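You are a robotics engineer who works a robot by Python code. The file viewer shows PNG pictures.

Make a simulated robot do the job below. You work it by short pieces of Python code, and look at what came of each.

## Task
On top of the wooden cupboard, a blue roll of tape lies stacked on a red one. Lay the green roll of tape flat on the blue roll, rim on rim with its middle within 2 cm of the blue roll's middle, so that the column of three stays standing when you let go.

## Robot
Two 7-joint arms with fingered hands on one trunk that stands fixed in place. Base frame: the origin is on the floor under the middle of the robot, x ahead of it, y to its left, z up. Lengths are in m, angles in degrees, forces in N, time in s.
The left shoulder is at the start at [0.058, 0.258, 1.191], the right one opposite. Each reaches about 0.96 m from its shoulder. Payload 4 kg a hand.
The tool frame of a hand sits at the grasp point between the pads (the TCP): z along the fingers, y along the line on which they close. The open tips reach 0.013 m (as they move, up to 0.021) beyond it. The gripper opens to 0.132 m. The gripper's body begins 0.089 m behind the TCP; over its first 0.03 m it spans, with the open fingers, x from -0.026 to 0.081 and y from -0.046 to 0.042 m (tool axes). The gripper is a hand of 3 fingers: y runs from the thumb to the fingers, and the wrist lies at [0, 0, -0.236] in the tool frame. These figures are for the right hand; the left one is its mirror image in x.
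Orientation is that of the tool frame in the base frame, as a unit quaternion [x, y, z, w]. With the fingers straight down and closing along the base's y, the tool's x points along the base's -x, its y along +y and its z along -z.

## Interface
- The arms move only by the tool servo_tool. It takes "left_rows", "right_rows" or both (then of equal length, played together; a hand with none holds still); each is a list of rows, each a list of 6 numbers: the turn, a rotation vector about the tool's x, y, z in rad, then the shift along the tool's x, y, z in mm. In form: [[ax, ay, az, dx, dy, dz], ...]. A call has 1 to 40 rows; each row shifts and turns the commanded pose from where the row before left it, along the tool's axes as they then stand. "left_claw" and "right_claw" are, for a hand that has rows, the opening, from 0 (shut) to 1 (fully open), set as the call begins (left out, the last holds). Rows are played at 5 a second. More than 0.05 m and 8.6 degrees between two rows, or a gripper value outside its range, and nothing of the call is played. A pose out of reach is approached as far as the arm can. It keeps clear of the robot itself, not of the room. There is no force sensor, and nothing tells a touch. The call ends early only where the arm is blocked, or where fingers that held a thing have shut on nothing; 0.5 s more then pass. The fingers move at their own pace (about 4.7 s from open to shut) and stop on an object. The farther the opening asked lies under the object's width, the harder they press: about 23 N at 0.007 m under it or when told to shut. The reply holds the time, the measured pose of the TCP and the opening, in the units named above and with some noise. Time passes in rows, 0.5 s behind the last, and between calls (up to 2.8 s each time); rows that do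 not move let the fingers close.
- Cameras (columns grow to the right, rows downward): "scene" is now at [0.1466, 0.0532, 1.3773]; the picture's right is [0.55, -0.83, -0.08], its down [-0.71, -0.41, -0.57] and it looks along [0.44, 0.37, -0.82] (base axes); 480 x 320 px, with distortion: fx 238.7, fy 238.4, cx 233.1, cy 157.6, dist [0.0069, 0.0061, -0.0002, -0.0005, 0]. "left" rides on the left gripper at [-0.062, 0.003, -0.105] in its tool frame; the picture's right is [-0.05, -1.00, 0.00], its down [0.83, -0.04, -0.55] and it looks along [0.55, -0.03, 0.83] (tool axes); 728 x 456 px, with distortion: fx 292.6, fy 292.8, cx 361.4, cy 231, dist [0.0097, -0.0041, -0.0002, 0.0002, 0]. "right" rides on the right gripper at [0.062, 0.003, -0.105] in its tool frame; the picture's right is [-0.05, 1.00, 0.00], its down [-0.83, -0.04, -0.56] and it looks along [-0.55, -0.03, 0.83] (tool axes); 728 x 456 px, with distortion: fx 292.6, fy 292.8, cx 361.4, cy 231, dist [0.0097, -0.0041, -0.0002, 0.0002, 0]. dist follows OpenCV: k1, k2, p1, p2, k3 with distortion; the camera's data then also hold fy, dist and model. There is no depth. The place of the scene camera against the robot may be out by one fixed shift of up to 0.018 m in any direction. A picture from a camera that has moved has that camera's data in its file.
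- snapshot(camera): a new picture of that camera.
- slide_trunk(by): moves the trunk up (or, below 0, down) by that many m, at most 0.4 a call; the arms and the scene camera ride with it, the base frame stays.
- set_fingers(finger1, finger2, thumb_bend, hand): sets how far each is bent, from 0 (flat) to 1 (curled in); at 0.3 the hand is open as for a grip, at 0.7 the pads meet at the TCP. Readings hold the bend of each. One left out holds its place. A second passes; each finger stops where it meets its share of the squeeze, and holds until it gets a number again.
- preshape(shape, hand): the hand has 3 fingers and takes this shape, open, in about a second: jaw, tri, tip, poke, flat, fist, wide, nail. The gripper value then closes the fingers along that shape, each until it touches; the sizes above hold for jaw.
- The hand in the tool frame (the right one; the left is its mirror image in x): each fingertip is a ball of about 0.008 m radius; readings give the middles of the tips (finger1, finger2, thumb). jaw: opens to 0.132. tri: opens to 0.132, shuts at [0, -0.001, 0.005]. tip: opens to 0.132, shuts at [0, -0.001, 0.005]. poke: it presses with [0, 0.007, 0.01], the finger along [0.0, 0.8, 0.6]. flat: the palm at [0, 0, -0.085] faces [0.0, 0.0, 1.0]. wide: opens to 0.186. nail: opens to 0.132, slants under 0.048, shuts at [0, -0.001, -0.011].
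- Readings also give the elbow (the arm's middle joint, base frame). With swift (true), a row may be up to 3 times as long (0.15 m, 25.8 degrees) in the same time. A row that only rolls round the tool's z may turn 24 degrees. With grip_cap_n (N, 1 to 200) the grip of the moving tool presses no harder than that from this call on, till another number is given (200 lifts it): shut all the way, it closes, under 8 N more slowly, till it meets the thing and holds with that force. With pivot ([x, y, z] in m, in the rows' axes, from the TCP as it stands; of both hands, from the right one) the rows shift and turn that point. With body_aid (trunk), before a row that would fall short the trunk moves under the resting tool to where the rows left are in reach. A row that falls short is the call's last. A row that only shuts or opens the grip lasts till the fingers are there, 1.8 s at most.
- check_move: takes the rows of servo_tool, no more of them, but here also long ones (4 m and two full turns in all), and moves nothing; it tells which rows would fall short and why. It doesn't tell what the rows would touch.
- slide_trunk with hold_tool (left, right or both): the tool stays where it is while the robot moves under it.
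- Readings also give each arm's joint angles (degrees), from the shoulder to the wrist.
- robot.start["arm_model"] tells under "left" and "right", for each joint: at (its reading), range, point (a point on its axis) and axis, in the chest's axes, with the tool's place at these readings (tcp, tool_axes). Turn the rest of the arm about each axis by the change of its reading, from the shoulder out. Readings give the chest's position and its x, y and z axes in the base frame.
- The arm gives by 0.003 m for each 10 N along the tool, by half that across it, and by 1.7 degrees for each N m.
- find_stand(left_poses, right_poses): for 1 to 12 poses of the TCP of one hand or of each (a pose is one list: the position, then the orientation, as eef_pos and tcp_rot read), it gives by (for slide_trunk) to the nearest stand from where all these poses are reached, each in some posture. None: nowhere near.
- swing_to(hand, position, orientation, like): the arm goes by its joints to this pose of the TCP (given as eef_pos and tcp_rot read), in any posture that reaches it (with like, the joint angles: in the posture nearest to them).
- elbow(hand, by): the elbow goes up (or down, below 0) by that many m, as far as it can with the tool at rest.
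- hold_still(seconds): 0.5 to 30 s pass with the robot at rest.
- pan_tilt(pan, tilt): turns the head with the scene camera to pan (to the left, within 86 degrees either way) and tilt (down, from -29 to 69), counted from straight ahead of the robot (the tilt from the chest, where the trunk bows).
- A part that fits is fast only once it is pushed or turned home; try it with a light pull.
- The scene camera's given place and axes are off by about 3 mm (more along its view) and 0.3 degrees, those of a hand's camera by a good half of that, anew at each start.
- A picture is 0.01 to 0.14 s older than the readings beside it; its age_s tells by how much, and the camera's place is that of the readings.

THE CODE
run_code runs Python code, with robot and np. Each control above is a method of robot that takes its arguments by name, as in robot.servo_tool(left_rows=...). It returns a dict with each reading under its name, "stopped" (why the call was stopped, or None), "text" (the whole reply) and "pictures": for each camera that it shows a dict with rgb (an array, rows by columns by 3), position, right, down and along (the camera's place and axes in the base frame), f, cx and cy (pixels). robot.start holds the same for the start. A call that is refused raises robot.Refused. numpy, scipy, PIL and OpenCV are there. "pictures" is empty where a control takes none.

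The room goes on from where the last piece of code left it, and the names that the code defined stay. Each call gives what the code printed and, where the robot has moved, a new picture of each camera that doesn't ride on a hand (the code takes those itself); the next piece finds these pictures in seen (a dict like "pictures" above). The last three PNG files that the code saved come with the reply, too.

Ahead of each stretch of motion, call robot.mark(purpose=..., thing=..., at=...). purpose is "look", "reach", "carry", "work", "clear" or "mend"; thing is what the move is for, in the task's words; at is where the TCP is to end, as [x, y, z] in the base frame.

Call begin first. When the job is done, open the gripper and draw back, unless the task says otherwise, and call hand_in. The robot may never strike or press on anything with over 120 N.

Request:
begin()

```text
The code runs in /workdir/runs/start0.
time: 0.0
left_eef_pos: [0.3678, 0.385, 0.906]
left_tcp_rot: [-0.001, 1.0, 0.0, -0.001]
left_grip_width: 0.1319
left_shape: jaw
left_bend: [0.3, 0.3, 0.3]
left_fingertips: [[-0.0124, 0.0743, 0.005], [0.0118, 0.0734, 0.0053], [0.0003, -0.0752, 0.0045]]
left_joint angles: [-17.2, 76.2, 23.9, 124.9, -101.6, 95.2, -61.4]
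left_elbow: [0.0547, 0.593, 1.1185]
right_eef_pos: [0.5647, 0.0029, 1.0118]
right_tcp_rot: [0.0, 1.0, -0.001, 0.0]
right_grip_width: 0.1319
right_shape: jaw
right_bend: [0.3, 0.3, 0.3]
right_fingertips: [[0.0114, 0.0736, 0.0051], [-0.0122, 0.0739, 0.0039], [-0.0006, -0.0739, 0.0034]]
right_joint angles: [79.7, 12.5, -61.1, 96.4, 72.8, -115.4, -14.7]
right_elbow: [0.3836, -0.3056, 1.0956]
trunk travel left (down, up): [-0.224, 0.237]
chest position: [0.0222, 0.0027, 1.1955]
chest axes: [[0.989, -0.0005, -0.148], [0.0002, 1.0, -0.0018], [0.148, 0.0018, 0.989]]
head pan, tilt: [33.8, 47.8]
at 0 s; pictures: scene
```

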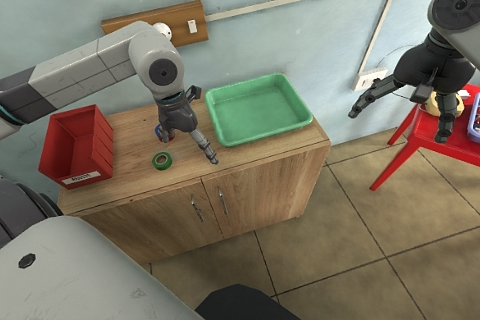

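```python
from PIL import Image
import cv2
print({k:(v if k not in('pictures','text') else None) for k,v in robot.start.items()})
sc=robot.snapshot(camera='scene'); 
S0=sc['pictures']['scene']
print({k:v for k,v in S0.items() if k!='rgb'})
l=robot.snapshot(camera='left'); L0=l['pictures']['left']
print({k:v for k,v in L0.items() if k!='rgb'})
Image.fromarray(S0['rgb']).crop((100,80,260,200)).resize((1280,960),Image.BICUBIC).save('s0.png')
Image.fromarray(L0['rgb']).resize((1456,912),Image.BICUBIC).save('l0.png')
```

```text
{'stopped': None, 'text': None, 'time': 0.0, 'left_eef_pos': [0.3678, 0.385, 0.906], 'left_tcp_rot': [-0.001, 1.0, 0.0, -0.001], 'left_grip_width': 0.1319, 'left_shape': 'jaw', 'left_bend': [0.3, 0.3, 0.3], 'left_fingertips': [[-0.0124, 0.0743, 0.005], [0.0118, 0.0734, 0.0053], [0.0003, -0.0752, 0.0045]], 'left_joint angles': [-17.2, 76.2, 23.9, 124.9, -101.6, 95.2, -61.4], 'left_elbow': [0.0547, 0.593, 1.1185], 'right_eef_pos': [0.5647, 0.0029, 1.0118], 'right_tcp_rot': [0.0, 1.0, -0.001, 0.0], 'right_grip_width': 0.1319, 'right_shape': 'jaw', 'right_bend': [0.3, 0.3, 0.3], 'right_fingertips': [[0.0114, 0.0736, 0.0051], [-0.0122, 0.0739, 0.0039], [-0.0006, -0.0739, 0.0034]], 'right_joint angles': [79.7, 12.5, -61.1, 96.4, 72.8, -115.4, -14.7], 'right_elbow': [0.3836, -0.3056, 1.0956], 'trunk travel left (down, up)': [-0.224, 0.237], 'chest position': [0.0222, 0.0027, 1.1955], 'chest axes': [[0.989, -0.0005, -0.148], [0.0002, 1.0, -0.0018], [0.148, 0.0018, 0.989]], 'head pan, tilt': [33.8, 47.8], 'pictures': None, 'arm_model': {'left': {'at': [-17.18, 76.23, 23.91, 124.87, -101.59, 95.17, -61.4], 'range': [[-66.0, 170.0], [-23.0, 147.0], [-147.0, 147.0], [2.0, 144.0], [-164.0, 164.0], [-115.0, 115.0], [-172.0, 172.0]], 'point': [[0.0356, 0.1825, 0.0008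], [0.0356, 0.256, 0.0009], [0.0285, 0.355, -0.0221], [0.0431, 0.5891, -0.0724], [0.1606, 0.5592, -0.0501], [0.3454, 0.3813, 0.0006], [0.3537, 0.3815, -0.0538]], 'axis': [[0.0003, -1.0, -0.0018], [0.9564, 0.0008, -0.292], [0.0698, -0.9716, 0.2259], [0.1284, -0.2159, -0.9679], [-0.8515, 0.4764, -0.2192], [0.4722, 0.8783, 0.0743], [-0.1503, -0.0028, 0.9886]], 'slides': [False, False, False, False, False, False, False], 'tcp': [0.381, 0.382, -0.2331], 'tool_axes': [[-0.9886, -0.0008, -0.1503], [-0.0012, 1.0, 0.0027], [0.1503, 0.0028, -0.9886]]}, 'right': {'at': [79.74, 12.47, -61.15, 96.41, 72.82, -115.36, -14.65], 'range': [[-66.0, 170.0], [-23.0, 147.0], [-147.0, 147.0], [2.0, 144.0], [-164.0, 164.0], [-115.0, 115.0], [-172.0, 172.0]], 'point': [[0.0357, -0.1868, 0.0001], [0.0357, -0.2603, 0.0], [0.1337, -0.2823, -0.0174], [0.3708, -0.3065, -0.0441], [0.4211, -0.2062, 0.0069], [0.5242, -0.0016, 0.1328], [0.5325, -0.0014, 0.0784]], 'axis': [[0.0003, -1.0, -0.0018], [-0.1747, 0.0017, -0.9846], [0.9615, -0.2153, -0.171], [0.0506, -0.4727, 0.8798], [0.1612, 0.8732, 0.4599], [0.9566, -0.2529, 0.1448], [0.1503, 0.0025, -0.9886]], 'slides': [False, False, False, False, False, False, False], 'tcp': [0.5598, -0.001, -0.1009], 'tool_axes': [[-0.9886, -0.0001, -0.1503], [-0.0004, 1.0, 0.0024], [0.1503, 0.0025, -0.9886]]}}}
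{'position': array([0.1466, 0.0532, 1.3773]), 'right': array([ 0.5505, -0.8309, -0.0809]), 'down': array([-0.7078, -0.4132, -0.5729]), 'along': array([ 0.4426,  0.3727, -0.8156]), 'f': 238.7, 'cx': 233.1, 'cy': 157.6, 'fy': 238.4, 'dist': array([ 0.0069,  0.0061, -0.0002, -0.0005,  0.    ]), 'model': 'radial', 'age_s': 0.037}
{'position': array([0.4305, 0.3886, 1.0106]), 'right': array([ 0.0524, -0.9986,  0.0012]), 'down': array([-0.8294, -0.0429,  0.557 ]), 'along': array([-0.5562, -0.0302, -0.8305]), 'f': 292.6, 'cx': 361.4, 'cy': 231.0, 'fy': 292.8, 'dist': array([ 0.0097, -0.0041, -0.0002,  0.0002,  0.    ]), 'model': 'radial', 'age_s': 0.036}
at 0 s; pictures: s0.png, l0.png
```

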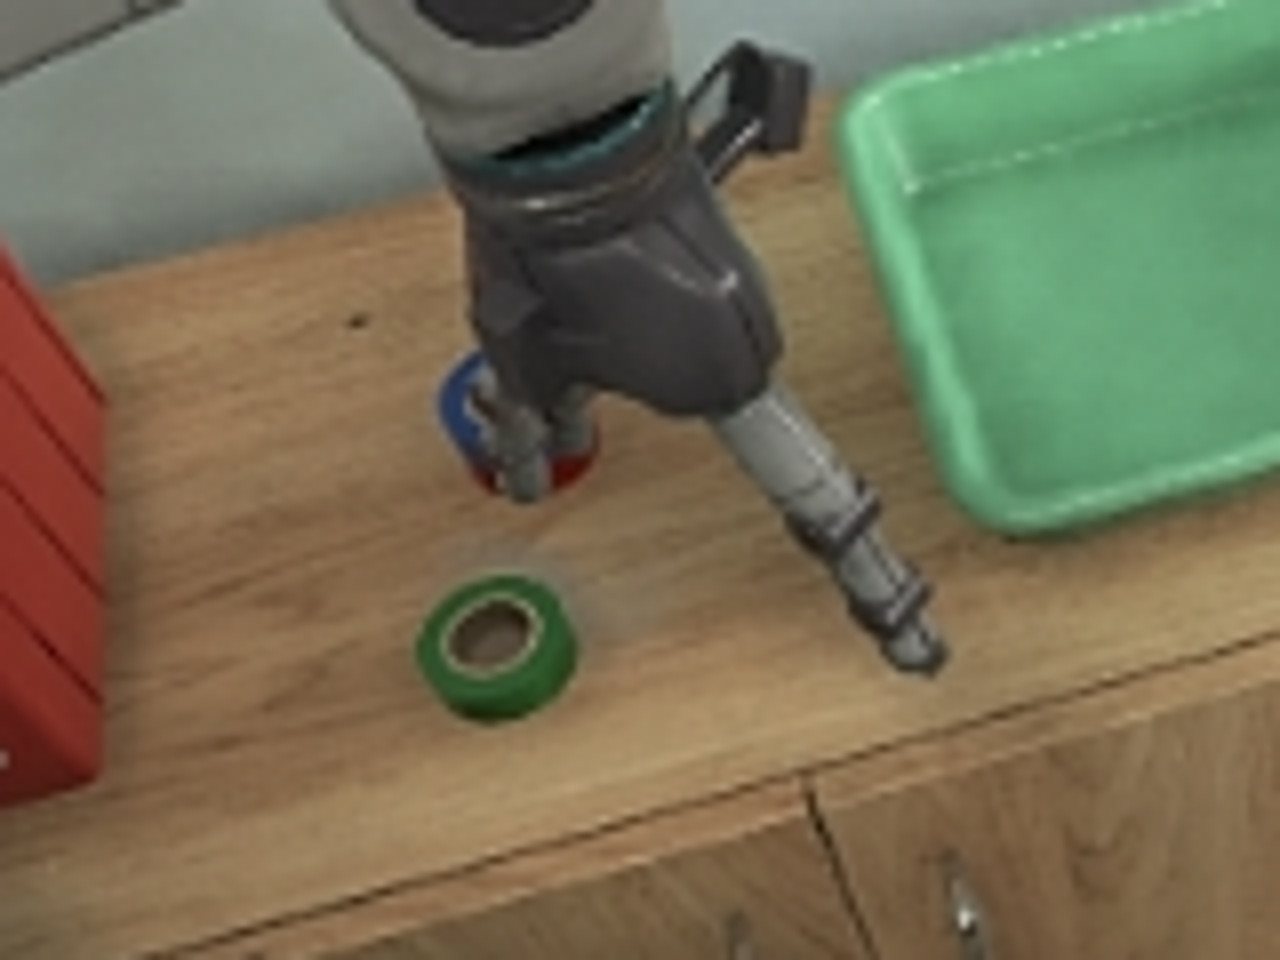

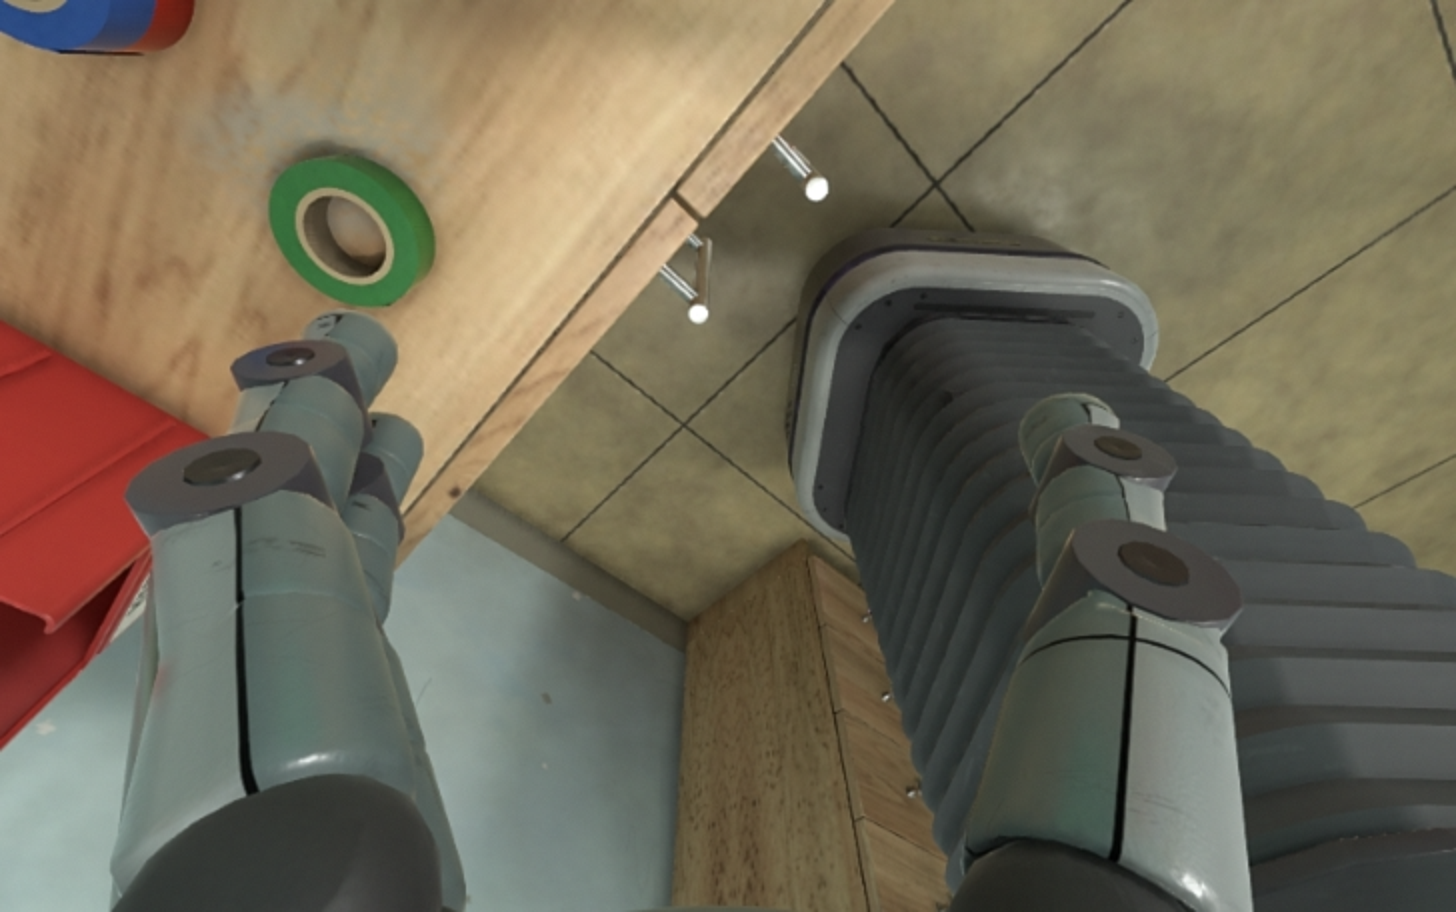

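```python
from scipy.spatial.transform import Rotation as R
from scipy.optimize import least_squares
def K(c): return np.array([[c['f'],0,c['cx']],[0,c['fy'],c['cy']],[0,0,1]])
def ray(c,u,v):
    p=cv2.undistortPoints(np.array([[[u,v]]],float),K(c),np.array(c['dist'],float))[0,0]
    d=p[0]*np.array(c['right'])+p[1]*np.array(c['down'])+np.array(c['along'])
    return np.array(c['position']),d/np.linalg.norm(d)
def proj(c,P):
    P=np.atleast_2d(P)-np.array(c['position'])
    M=np.array([c['right'],c['down'],c['along']])
    Q=P@M.T
    return cv2.projectPoints(Q,np.zeros(3),np.zeros(3),K(c),np.array(c['dist'],float))[0][:,0]
def tri(*rs):
    A=np.zeros((3,3));b=np.zeros(3)
    for o,d in rs:
        M=np.eye(3)-np.outer(d,d);A+=M;b+=M@o
    P=np.linalg.solve(A,b)
    return P,[np.linalg.norm(np.cross(P-o,d)) for o,d in rs]
def onz(c,u,v,z):
    o,d=ray(c,u,v);return o+d*(z-o[2])/d[2]
def sp(x,y): return (100+(x+.5)/8-.5,80+(y+.5)/8-.5)
print(tri(ray(S0,*sp(491,636)),ray(L0,344/2,236/2)))
print('door gap',tri(ray(S0,*sp(805,775)),ray(L0,675/2,192/2)))
r=robot.snapshot(camera='right'); R0=r['pictures']['right']
Image.fromarray(R0['rgb']).resize((1456,912),Image.BICUBIC).save('r0.png')
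Image.fromarray(L0['rgb']).crop((0,0,260,180)).resize((1300,900),Image.BICUBIC).save('l0.png')
Image.fromarray(S0['rgb']).resize((1440,960),Image.BICUBIC).save('s0.png')
```

```text
(array([0.36233864, 0.54675443, 0.7469063 ]), [np.float64(0.0007216869310520397), np.float64(0.0007216869310522684)])
door gap (array([0.38471358, 0.40559698, 0.72234625]), [np.float64(0.002438232315149054), np.float64(0.0024382323151490616)])
at 0 s; pictures: r0.png, l0.png, s0.png
```

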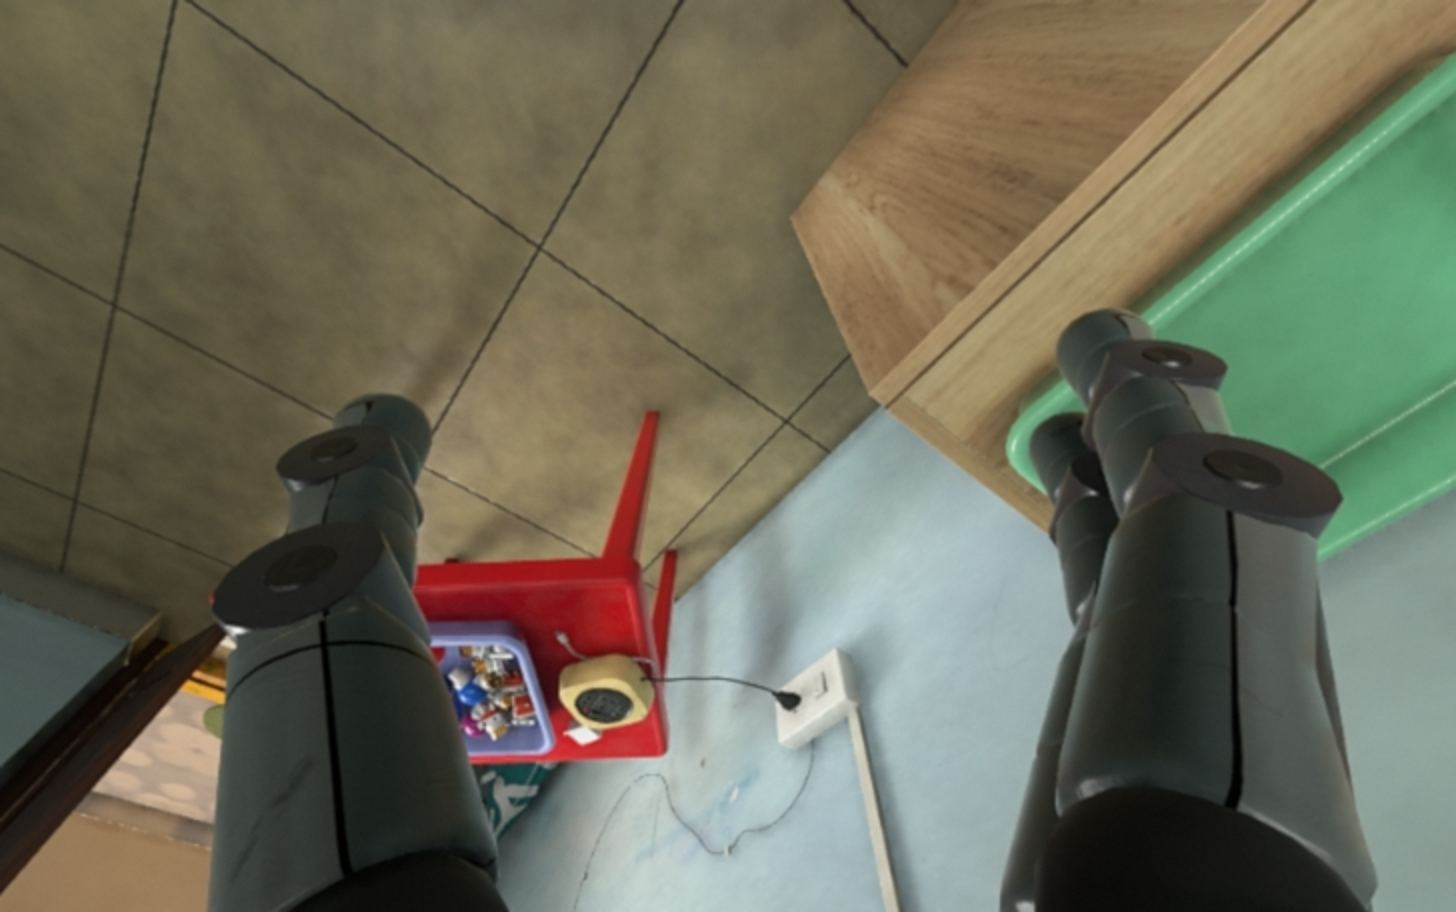

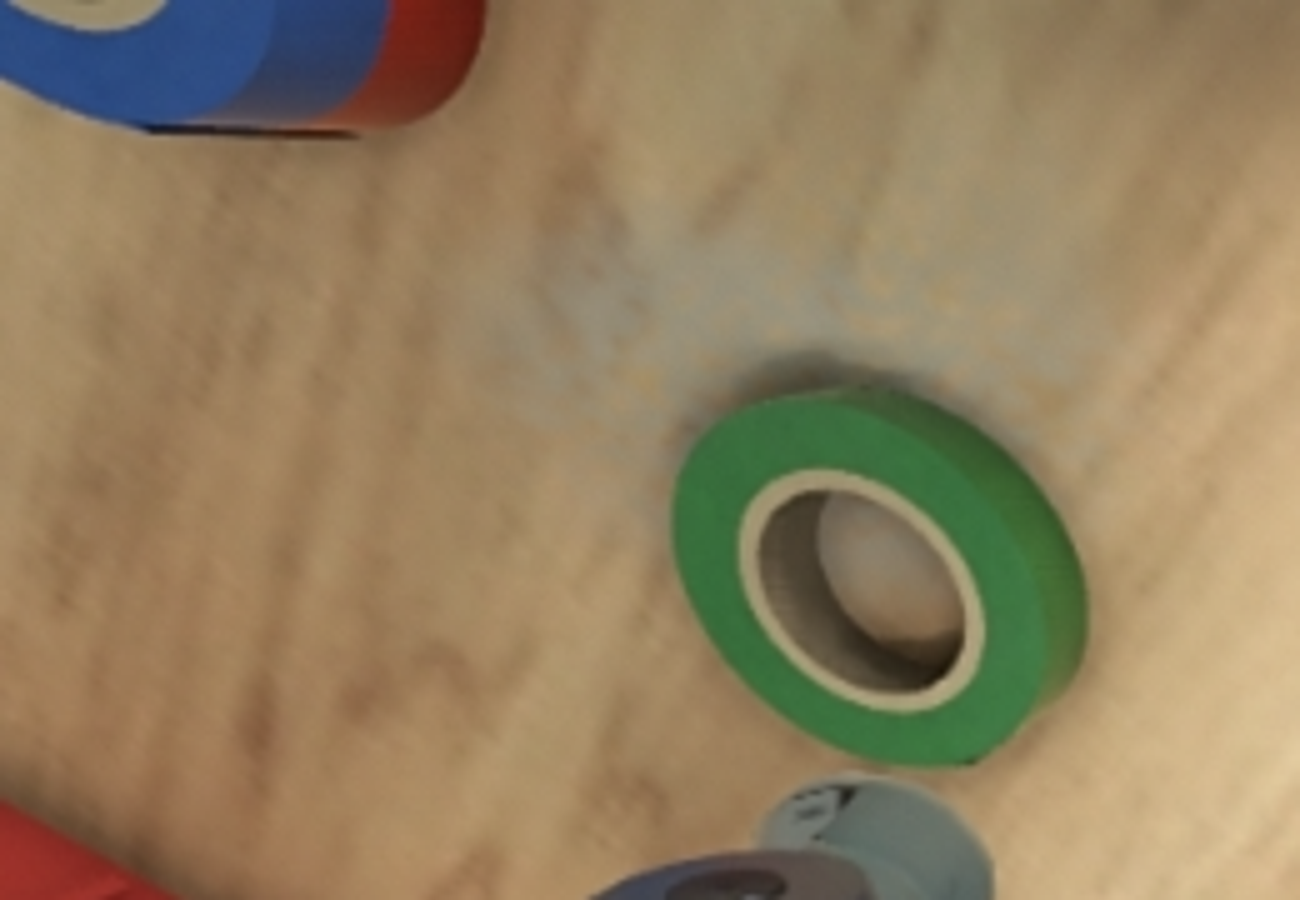

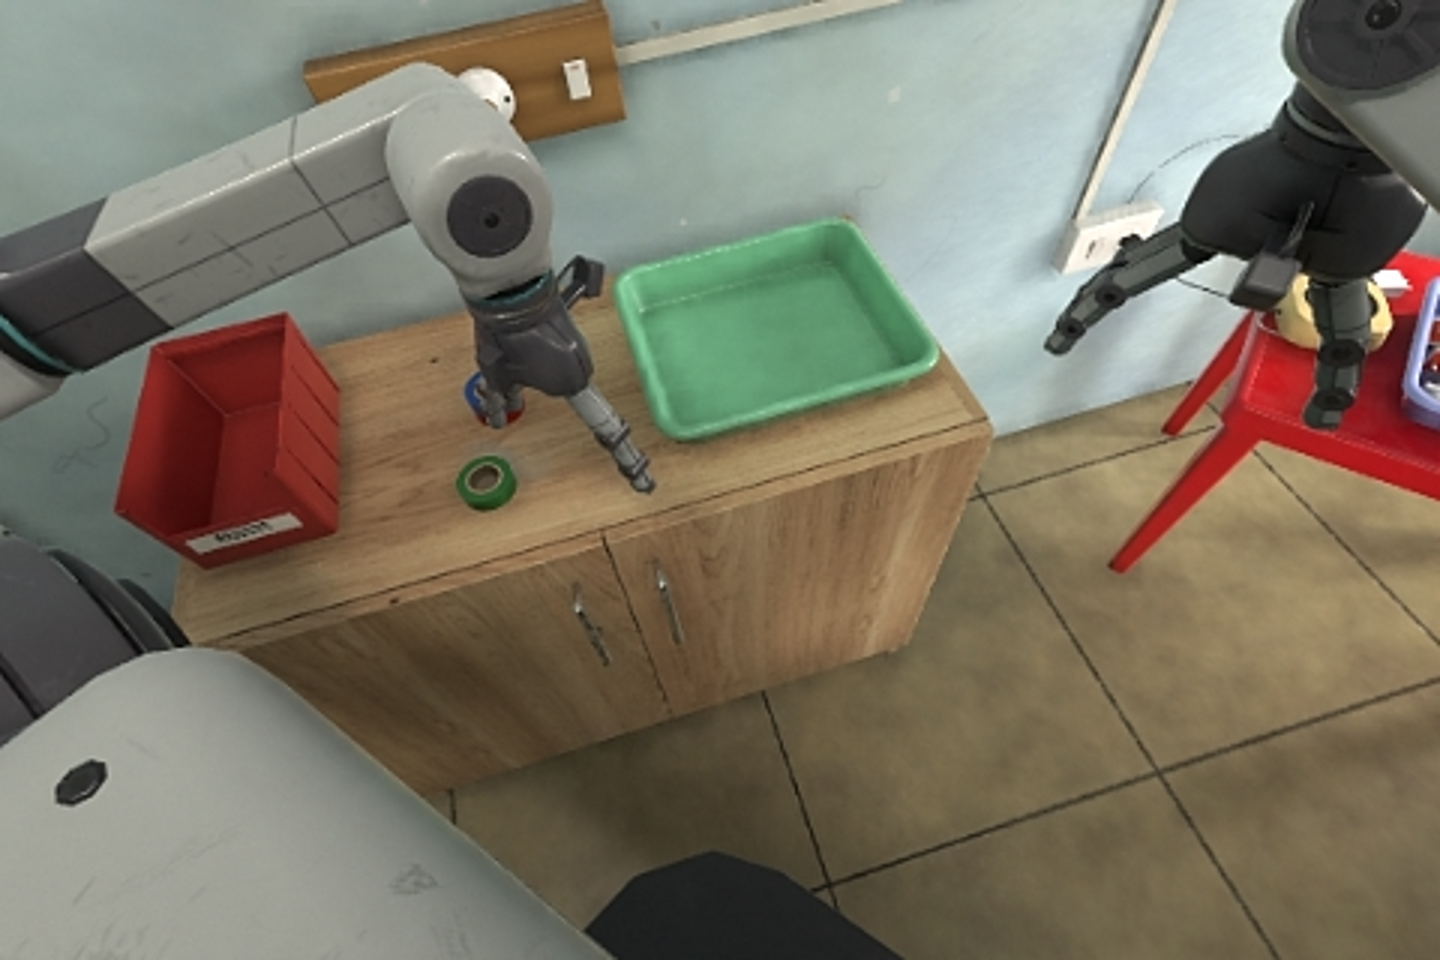

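```python
def lp(x,y): return ((x+.5)/5-.5,(y+.5)/5-.5)
def circ(P):
    P=np.array(P)[:,:2]
    A=np.c_[2*P,np.ones(len(P))];s=np.linalg.lstsq(A,(P**2).sum(1),rcond=None)[0]
    r=np.sqrt(s[2]+s[0]**2+s[1]**2)
    return s[:2].round(4),round(r,4),np.abs(np.linalg.norm(P-s[:2],axis=1)-r).max().round(4)
top=[(670,520),(700,435),(810,397),(930,445),(1020,550),(1047,650),(1010,740),(930,769),(820,738),(720,650)]
core=[(738,550),(765,487),(825,469),(900,497),(965,570),(985,635),(955,697),(900,713),(820,683),(760,620)]
bot=[(880,387),(960,418),(1040,490),(1085,590),(1080,665)]
for z in (0.74,0.747,0.755):
    print(z,circ([onz(L0,*lp(*p),z) for p in top]),circ([onz(L0,*lp(*p),z) for p in core]))
for z in (0.715,0.72,0.725,0.73):
    print(z,[np.linalg.norm(onz(L0,*lp(*p),z)[:2]-circ([onz(L0,*lp(*p),.747) for p in top])[0]).round(4) for p in bot])
bt=[(0,78),(60,108),(140,126),(210,112),(255,70),(275,10)]
bb=[(340,105),(372,65),(388,10)]
rb=[(380,128),(440,105),(475,60),(487,10)]
for z in (0.76,0.77,0.78):print('blue',z,circ([onz(L0,*lp(*p),z) for p in bt]))
print('red',circ([onz(L0,*lp(*p),.722) for p in rb]))
print('red scene',circ([onz(S0,*sp(*p),.722) for p in [(475,475),(495,492),(555,490),(585,472),(599,445)]]))
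for n,p,z in [('bin FR top',(275,470),.85),('bin BR top',(288,315),.85),('bin FR bot',(337,530),.722),('bin BR bot',(339,390),.722),('tray FL',(672,438),.78),('tray BL',(617,275),.78),('back',(320,350),.722),('back',(600,277),.722),('front',(200,645),.722),('front',(985,420),.722)]:
    print(n,onz(S0,p[0]/3,p[1]/3,z).round(3))
```

```text
0.74 (array([0.3598, 0.5516]), np.float64(0.031), np.float64(0.0004)) (array([0.3595, 0.5518]), np.float64(0.0203), np.float64(0.0004))
0.747 (array([0.3616, 0.5474]), np.float64(0.0302), np.float64(0.0004)) (array([0.3614, 0.5476]), np.float64(0.0198), np.float64(0.0004))
0.755 (array([0.3637, 0.5425]), np.float64(0.0293), np.float64(0.0003)) (array([0.3635, 0.5427]), np.float64(0.0192), np.float64(0.0004))
0.715 [np.float64(0.0285), np.float64(0.0249), np.float64(0.0227), np.float64(0.024), np.float64(0.0274)]
0.72 [np.float64(0.0288), np.float64(0.0265), np.float64(0.0253), np.float64(0.026), np.float64(0.0281)]
0.725 [np.float64(0.0294), np.float64(0.0283), np.float64(0.0278), np.float64(0.0281), np.float64(0.0291)]
0.73 [np.float64(0.0303), np.float64(0.0302), np.float64(0.0303), np.float64(0.0303), np.float64(0.0303)]
blue 0.76 (array([0.4542, 0.6214]), np.float64(0.0306), np.float64(0.0001))
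blue 0.77 (array([0.4532, 0.6122]), np.float64(0.0294), np.float64(0.0001))
blue 0.78 (array([0.4523, 0.6029]), np.float64(0.0282), np.float64(0.0001))
red (array([0.4556, 0.622 ]), np.float64(0.0319), np.float64(0.0))
red scene (array([0.4613, 0.6223]), np.float64(0.0302), np.float64(0.0006))
bin FR top [0.23  0.649 0.85 ]
bin BR top [0.379 0.822 0.85 ]
bin FR bot [0.233 0.659 0.722]
bin BR bot [0.376 0.827 0.722]
tray FL [0.494 0.376 0.78 ]
tray BL [0.677 0.59  0.78 ]
back [0.412 0.91  0.722]
back [0.713 0.661 0.722]
front [0.068 0.674 0.722]
front [0.728 0.112 0.722]
at 0 s; pictures: none, as the robot has not moved
```

```python
def Rdown(yaw): return R.from_euler('z',yaw,degrees=True)*R.from_quat([0,1,0,0])
def mkrows(p0,r0,ps,rs):
    rows=[];p=np.array(p0,float);r=r0
    for q,s in zip(ps,rs):
        rows.append([*map(float,(r.inv()*s).as_rotvec()),*map(float,r.inv().apply(np.array(q)-p)*1000)])
        p=np.array(q);r=s
    return rows
def ease(n):
    t=np.arange(1,n+1)/n;return t*t*(3-2*t)
def line(st,p1,r1,n):
    p0=np.array(st['left_eef_pos']);r0=R.from_quat(st['left_tcp_rot'])
    dv=(r0.inv()*r1).as_rotvec()
    return mkrows(p0,r0,[p0+(np.array(p1)-p0)*s for s in ease(n)],[r0*R.from_rotvec(dv*s) for s in ease(n)])
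def show(st): print({k:v for k,v in st.items() if k.startswith('left') or k in('stopped','time','chest position')})
tgt=[0.3616,0.5474,0.83]
rows=line(robot.start,tgt,Rdown(-20),10)
chk=mkrows(robot.start['left_eef_pos'],R.from_quat(robot.start['left_tcp_rot']),[tgt,[.3616,.5474,.75],[.3616,.5474,.81],[.454,.615,.82],[.454,.615,.785],[.454,.615,.9]],[Rdown(-20)]*6)
c=robot.check_move(left_rows=chk);print(c['text'])
```

```text
every row is in reach
left fingertips at the last pose, as now bent (base frame): [[0.49, 0.68, 0.897], [0.467, 0.688, 0.897], [0.428, 0.544, 0.897]]
at 0 s; pictures: scene
```

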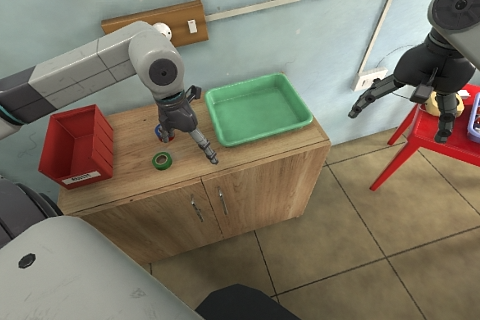

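```python
robot.mark(purpose="reach",thing="green roll of tape",at=tgt)
st=robot.servo_tool(left_rows=rows,left_claw=0.66);show(st)
l=robot.snapshot(camera='left');L1=l['pictures']['left'];show(l)
Image.fromarray(L1['rgb']).resize((1456,912),Image.BICUBIC).save('l1.png')
```

```text
{'stopped': None, 'time': 3.1, 'left_eef_pos': [0.3607, 0.5474, 0.8306], 'left_tcp_rot': [0.173, 0.985, -0.002, 0.0], 'left_grip_width': 0.0862, 'left_shape': 'jaw', 'left_bend': [0.44, 0.44, 0.44], 'left_fingertips': [[-0.0124, 0.0506, 0.0045], [0.0122, 0.0513, 0.0058], [0.0001, -0.052, 0.0036]], 'left_joint angles': [-32.2, 61.7, 40.2, 106.8, -111.3, 92.3, -112.1], 'left_elbow': [-0.0159, 0.5682, 1.0684], "left joints allow a turn about the tool's z of": [60.0, -300.0], 'chest position': [0.0218, 0.003, 1.1955]}
{'stopped': None}
at 3 s; pictures: scene, l1.png
```

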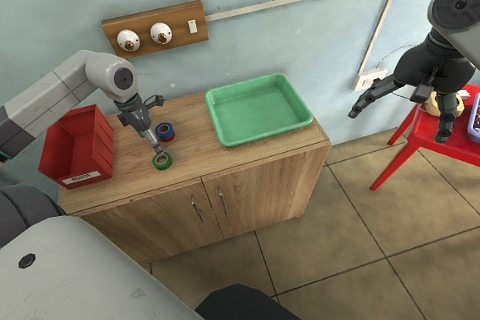

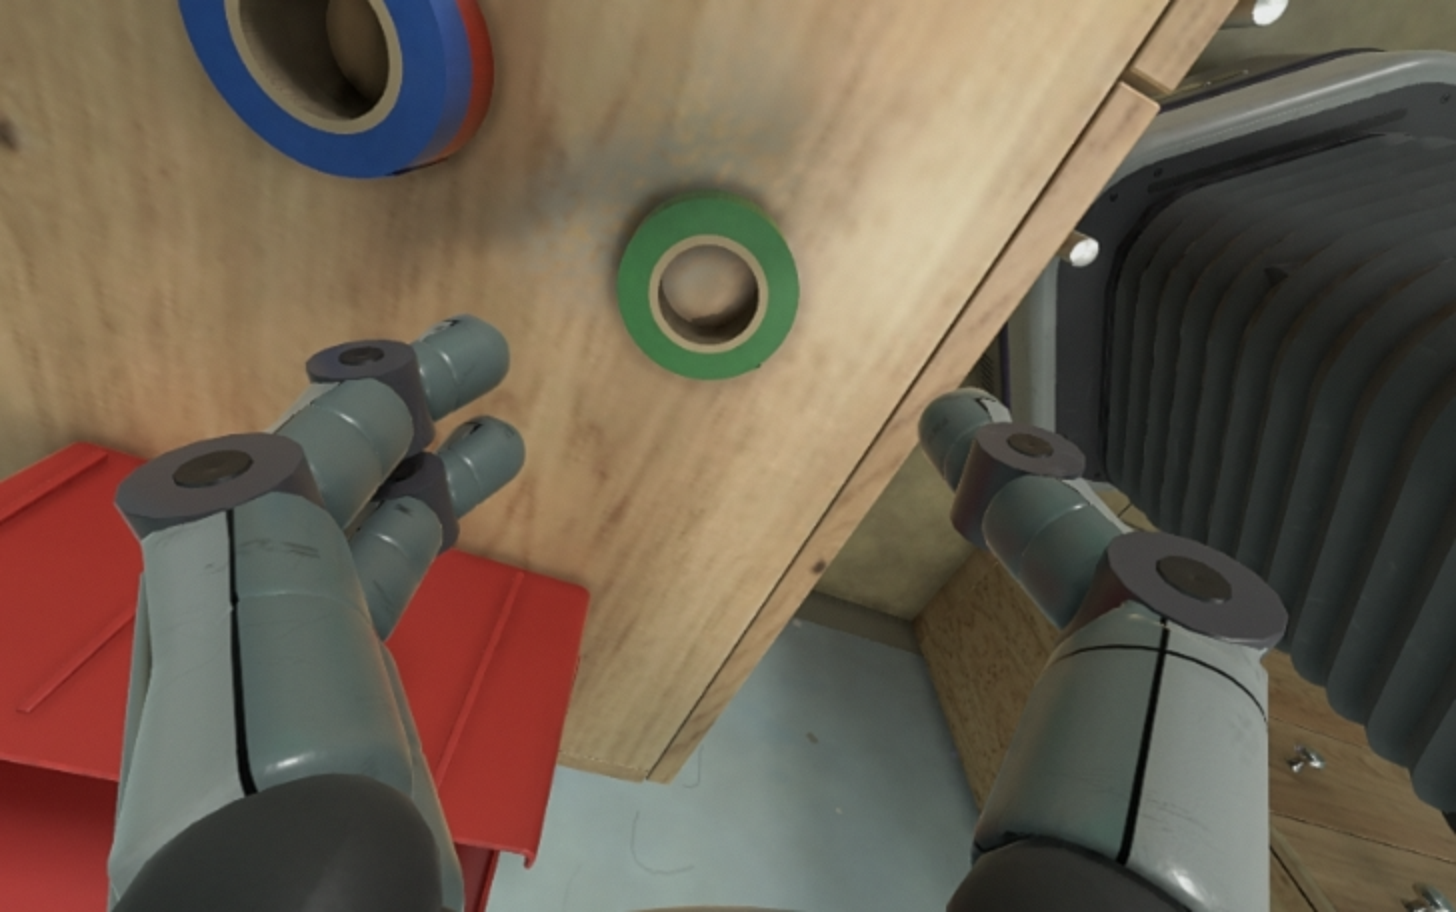

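```python
S1=seen['scene']
def hp(x,y): return ((x+.5)/2-.5,(y+.5)/2-.5)
gcore1=[(649,294),(667,252),(708,235),(750,251),(768,293),(752,334),(708,353),(667,336)]
gtop1=[(617,292),(645,355),(708,379),(772,353),(799,290)]
bt1=[(179,5),(200,65),(245,122),(305,165),(365,178),(415,157),(442,110),(447,60),(432,5)]
bcore1=[(225,5),(245,62),(290,113),(345,134),(388,113),(402,65),(387,5)]
bcore0=[(15,2),(55,22),(100,31),(140,24),(165,3)]
def fit(sets,x0):
    def res(x):
        o=[]
        for c,pts,k in sets:
            for p in pts:o.append(np.linalg.norm(onz(c,*p,x[2])[:2]-x[:2])-x[3+k])
        return np.array(o)*1000
    s=least_squares(res,x0);return s.x.round(4),np.abs(s.fun).max().round(2)
G,e=fit([(L0,[lp(*p) for p in top],0),(L0,[lp(*p) for p in core],1),(L1,[hp(*p) for p in gtop1],0),(L1,[hp(*p) for p in gcore1],1)],[.36,.547,.747,.03,.02]);print(G,e)
B,e=fit([(L0,[lp(*p) for p in bt],0),(L0,[lp(*p) for p in bcore0],1),(L1,[hp(*p) for p in bt1],0),(L1,[hp(*p) for p in bcore1],1)],[.454,.615,.767,.03,.02]);print(B,e)
print('knot',tri(ray(L0,*hp(455,492)),ray(L1,*hp(819,567))))
print('door',tri(ray(L0,*hp(700,224)),ray(L1,*hp(1160,106))))
def overlay(c,box,sc,circs,fn):
    im=np.array(Image.fromarray(c['rgb']).crop(box).resize(((box[2]-box[0])*sc,(box[3]-box[1])*sc),Image.BICUBIC))
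    a=np.linspace(0,2*np.pi,60)
    for x,y,z,r in circs:
        for u,v in proj(c,np.c_[x+r*np.cos(a),y+r*np.sin(a),z+0*a]):
            cv2.circle(im,(int((u-box[0]+.5)*sc),int((v-box[1]+.5)*sc)),1,(255,255,255),-1)
    Image.fromarray(im).save(fn)
zt=G[2]-.0172
cs=[(*G[:3],G[3]),(*G[:2],zt,G[3]),(*B[:3],B[3]),(*B[:2],zt,B[3])]
overlay(L1,(70,0,420,210),4,cs,'a.png');overlay(L0,(0,0,260,180),5,cs,'b.png');overlay(S1,(130,105,210,180),12,cs,'c.png')
```

```text
[0.3598 0.5525 0.7385 0.031  0.0204] 1.17
[0.4548 0.6221 0.7593 0.0309 0.0202] 0.72
knot (array([0.20390221, 0.54347345, 0.7168983 ]), [np.float64(0.0007303350299860205), np.float64(0.0007303350299861245)])
door (array([0.36904469, 0.39615232, 0.71380395]), [np.float64(0.0006074098942336349), np.float64(0.0006074098942336352)])
at 3 s; pictures: a.png, b.png, c.png
```

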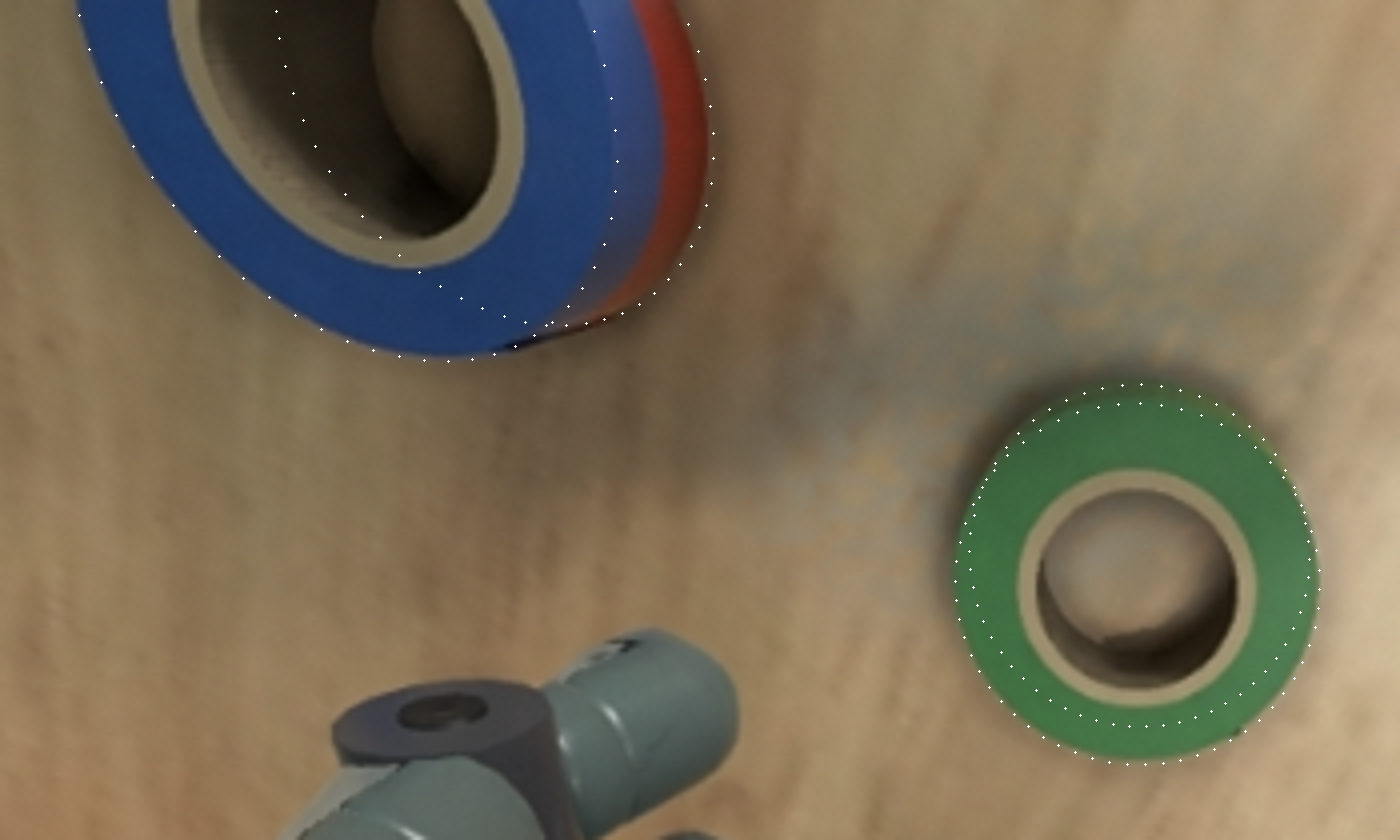

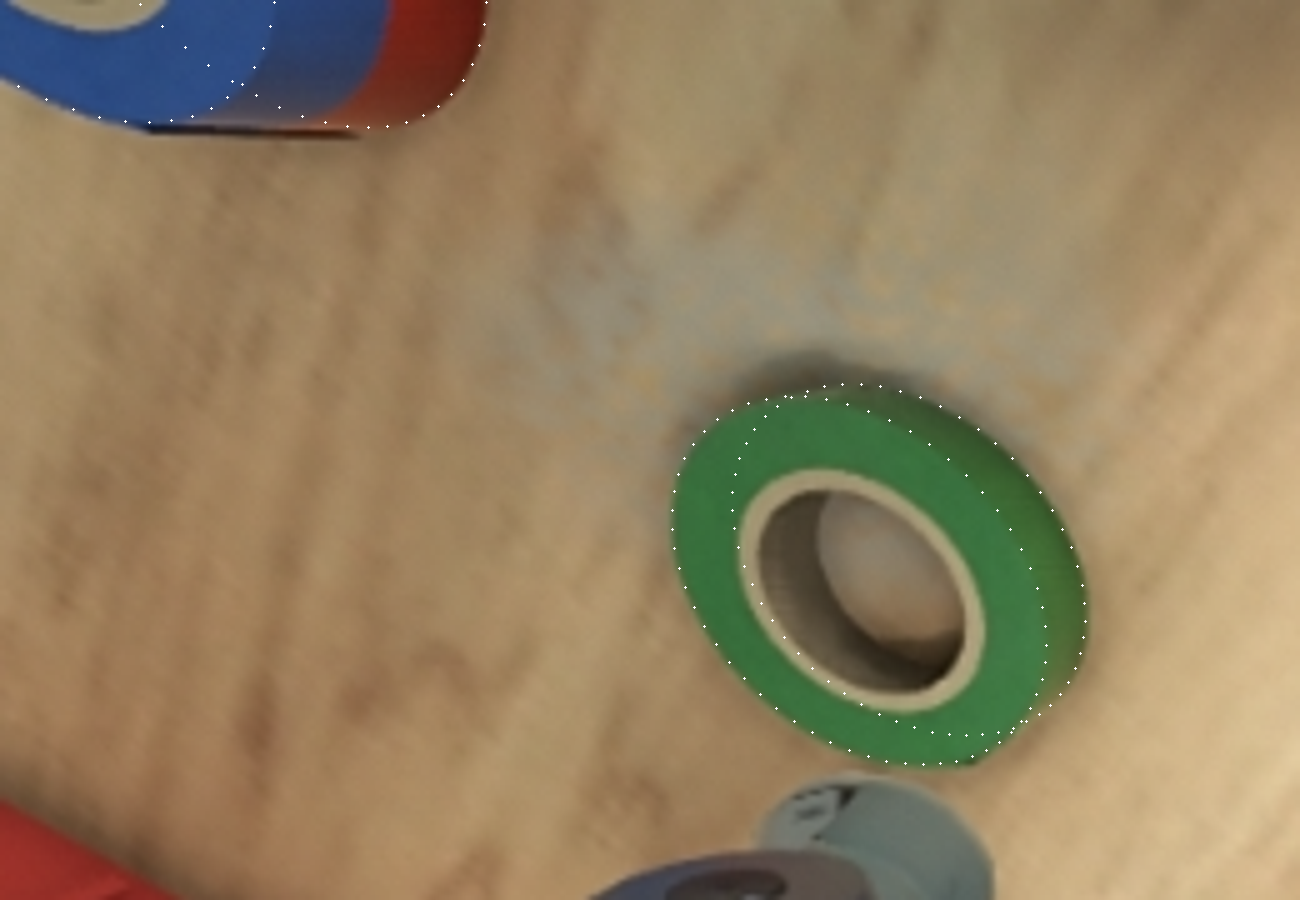

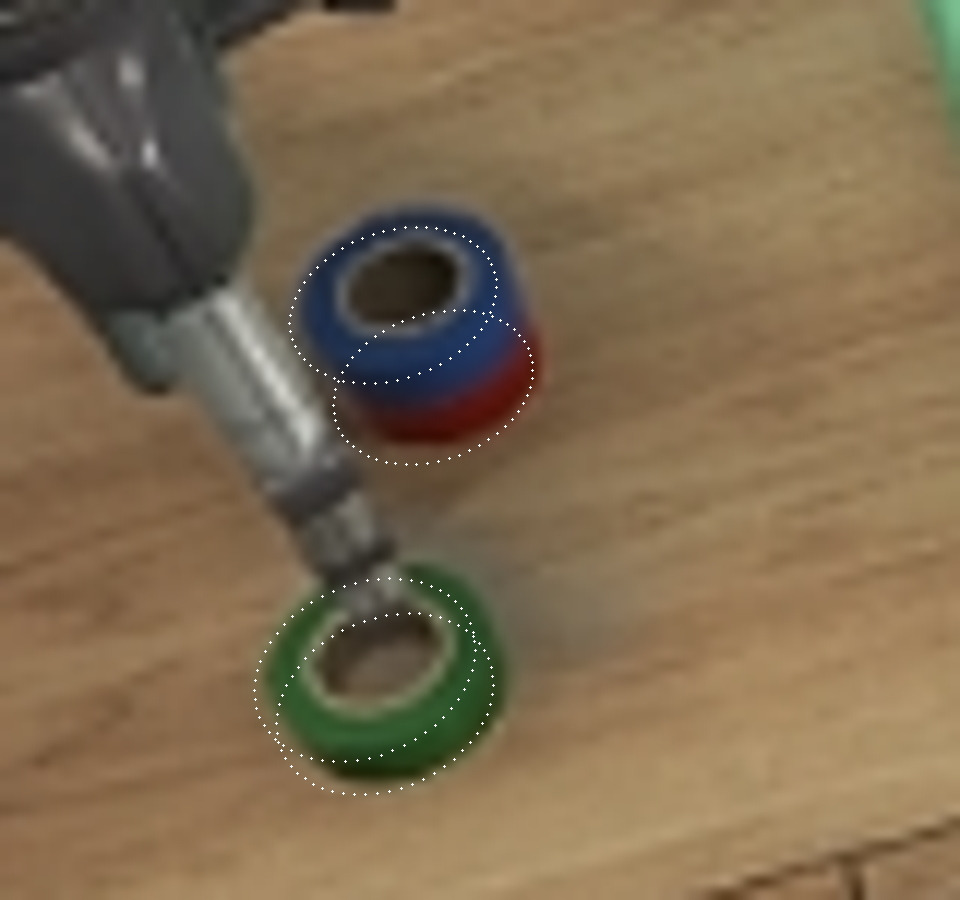

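```python
g=[0.3600,0.5523,0.736]
robot.mark(purpose="reach",thing="green roll of tape",at=g)
st=robot.servo_tool(left_rows=line(st,g,Rdown(-20),8));show(st)
L2=robot.snapshot(camera='left')['pictures']['left']
zt=.720
cs=[(*G[:3],G[3]),(*G[:2],zt,G[3]),(*B[:3],B[3]),(*B[:2],zt,B[3])]
overlay(L2,(0,0,728,456),2,cs,'l2.png')
```

```text
{'stopped': None, 'time': 5.1, 'left_eef_pos': [0.3603, 0.5521, 0.738], 'left_tcp_rot': [0.177, 0.984, 0.001, 0.002], 'left_grip_width': 0.0862, 'left_shape': 'jaw', 'left_bend': [0.44, 0.44, 0.44], 'left_fingertips': [[-0.0124, 0.0506, 0.0045], [0.0122, 0.0513, 0.0058], [0.0001, -0.052, 0.0036]], 'left_joint angles': [-28.8, 62.0, 25.5, 99.2, -114.6, 79.3, -113.8], 'left_elbow': [-0.0093, 0.5656, 1.0605], "left joints allow a turn about the tool's z of": [60.0, -320.0], 'chest position': [0.0219, 0.003, 1.1955]}
at 5 s; pictures: scene, l2.png
```

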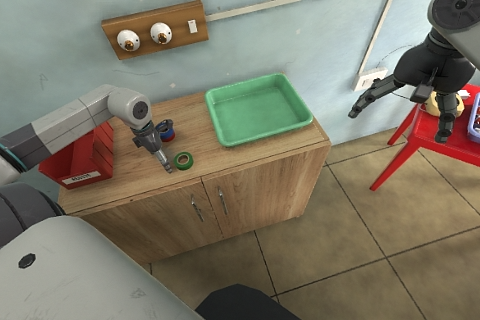

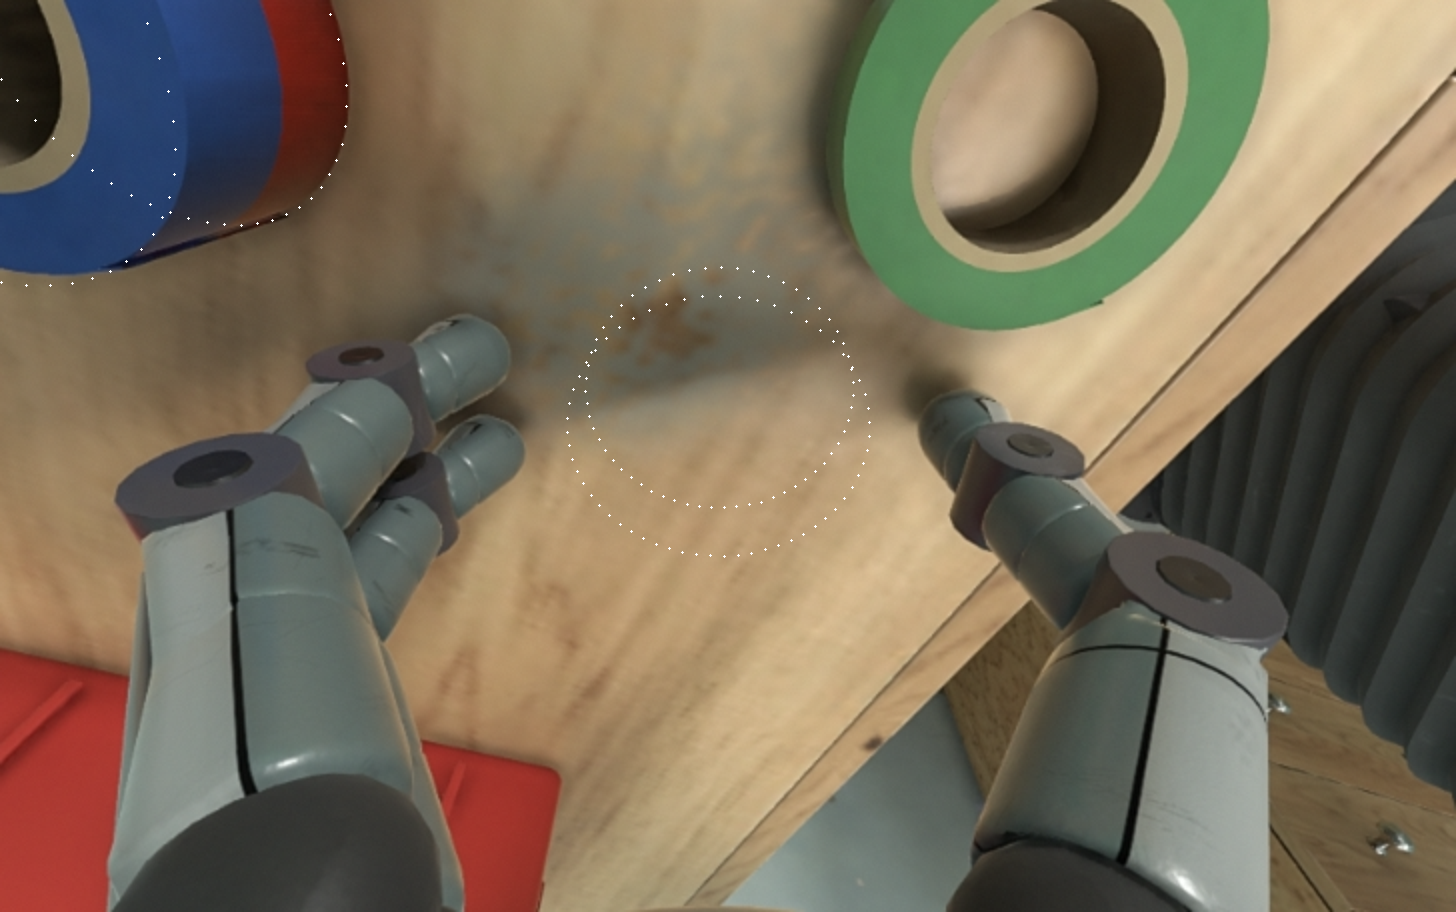

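```python
print(st['text'])
L3=robot.snapshot(camera='left')['pictures']['left']
print(L2['position'],L3['position'],np.abs(L3['rgb'].astype(float)-L2['rgb']).mean())
gt2=[(892,3),(857,75),(843,160),(860,250),(910,308),(990,330),(1090,303),(1175,240),(1240,145),(1269,40)]
gc2=[(995,3),(935,75),(911,160),(935,238),(1005,271),(1090,248),(1160,175),(1188,85),(1160,8)]
for z in(.737,.7385,.741):print(z,circ([onz(L2,*hp(*p),z) for p in gt2]),circ([onz(L2,*hp(*p),z) for p in gc2]))
bt2=[(3,268),(60,274),(120,262),(165,225),(186,150),(180,70),(160,3)]
bc2=[(5,193),(50,184),(80,150),(90,100),(73,3)]
B2,e=fit([(L0,[lp(*p) for p in bt],0),(L0,[lp(*p) for p in bcore0],1),(L1,[hp(*p) for p in bt1],0),(L1,[hp(*p) for p in bcore1],1),(L2,[hp(*p) for p in bt2],0),(L2,[hp(*p) for p in bc2],1)],[.454,.615,.767,.03,.02]);print(B2,e)
print('knot',tri(ray(L0,*hp(455,492)),ray(L1,*hp(819,567)),ray(L2,*hp(873,744))))
print('edge',onz(L2,*hp(1450,78),.72),onz(L2,*hp(1085,470),.72))
Image.fromarray(L3['rgb']).resize((1456,912),Image.BICUBIC).save('l3.png')
overlay(seen['scene'],(130,105,250,195),10,cs,'c.png')
```

```text
time: 5.1
left_eef_pos: [0.3603, 0.5521, 0.738]
left_tcp_rot: [0.177, 0.984, 0.001, 0.002]
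left_grip_width: 0.0862
left_shape: jaw
left_bend: [0.44, 0.44, 0.44]
left_fingertips: [[-0.0124, 0.0506, 0.0045], [0.0122, 0.0513, 0.0058], [0.0001, -0.052, 0.0036]]
left_joint angles: [-28.8, 62.0, 25.5, 99.2, -114.6, 79.3, -113.8]
left_elbow: [-0.0093, 0.5656, 1.0605]
right_eef_pos: [0.5646, 0.0032, 1.012]
right_tcp_rot: [0.0, 1.0, -0.001, 0.0]
right_grip_width: 0.1319
right_shape: jaw
right_bend: [0.3, 0.3, 0.3]
right_fingertips: [[0.0114, 0.0736, 0.0051], [-0.0122, 0.0739, 0.0039], [-0.0006, -0.0739, 0.0034]]
right_joint angles: [79.8, 12.4, -61.1, 96.3, 72.9, -115.4, -14.7]
right_elbow: [0.3829, -0.3021, 1.0971]
left joints allow a turn about the tool's z of: [60.0, -320.0]
trunk travel left (down, up): [-0.224, 0.237]
chest position: [0.0219, 0.003, 1.1955]
chest axes: [[0.989, -0.0003, -0.1477], [0.0, 1.0, -0.0021], [0.1477, 0.0021, 0.989]]
head pan, tilt: [33.8, 47.8]
[0.4204 0.5322 0.8418] [0.4204 0.5322 0.8418] 8.562579324914852
0.737 (array([0.3974, 0.4873]), np.float64(0.0312), np.float64(0.0003)) (array([0.397 , 0.4871]), np.float64(0.0205), np.float64(0.0006))
0.7385 (array([0.3977, 0.4879]), np.float64(0.0307), np.float64(0.0003)) (array([0.3974, 0.4877]), np.float64(0.0202), np.float64(0.0006))
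0.741 (array([0.3982, 0.489 ]), np.float64(0.03), np.float64(0.0003)) (array([0.3979, 0.4888]), np.float64(0.0197), np.float64(0.0006))
[0.4558 0.6238 0.7558 0.0316 0.0209] 1.54
knot (array([0.20477961, 0.54260986, 0.71763066]), [np.float64(0.0011133333252695292), np.float64(0.0008327698956102855), np.float64(0.0012169599431435664)])
edge [0.38213984 0.4126676  0.72      ] [0.3143146  0.47073521 0.72      ]
at 5 s; pictures: l3.png, c.png
```

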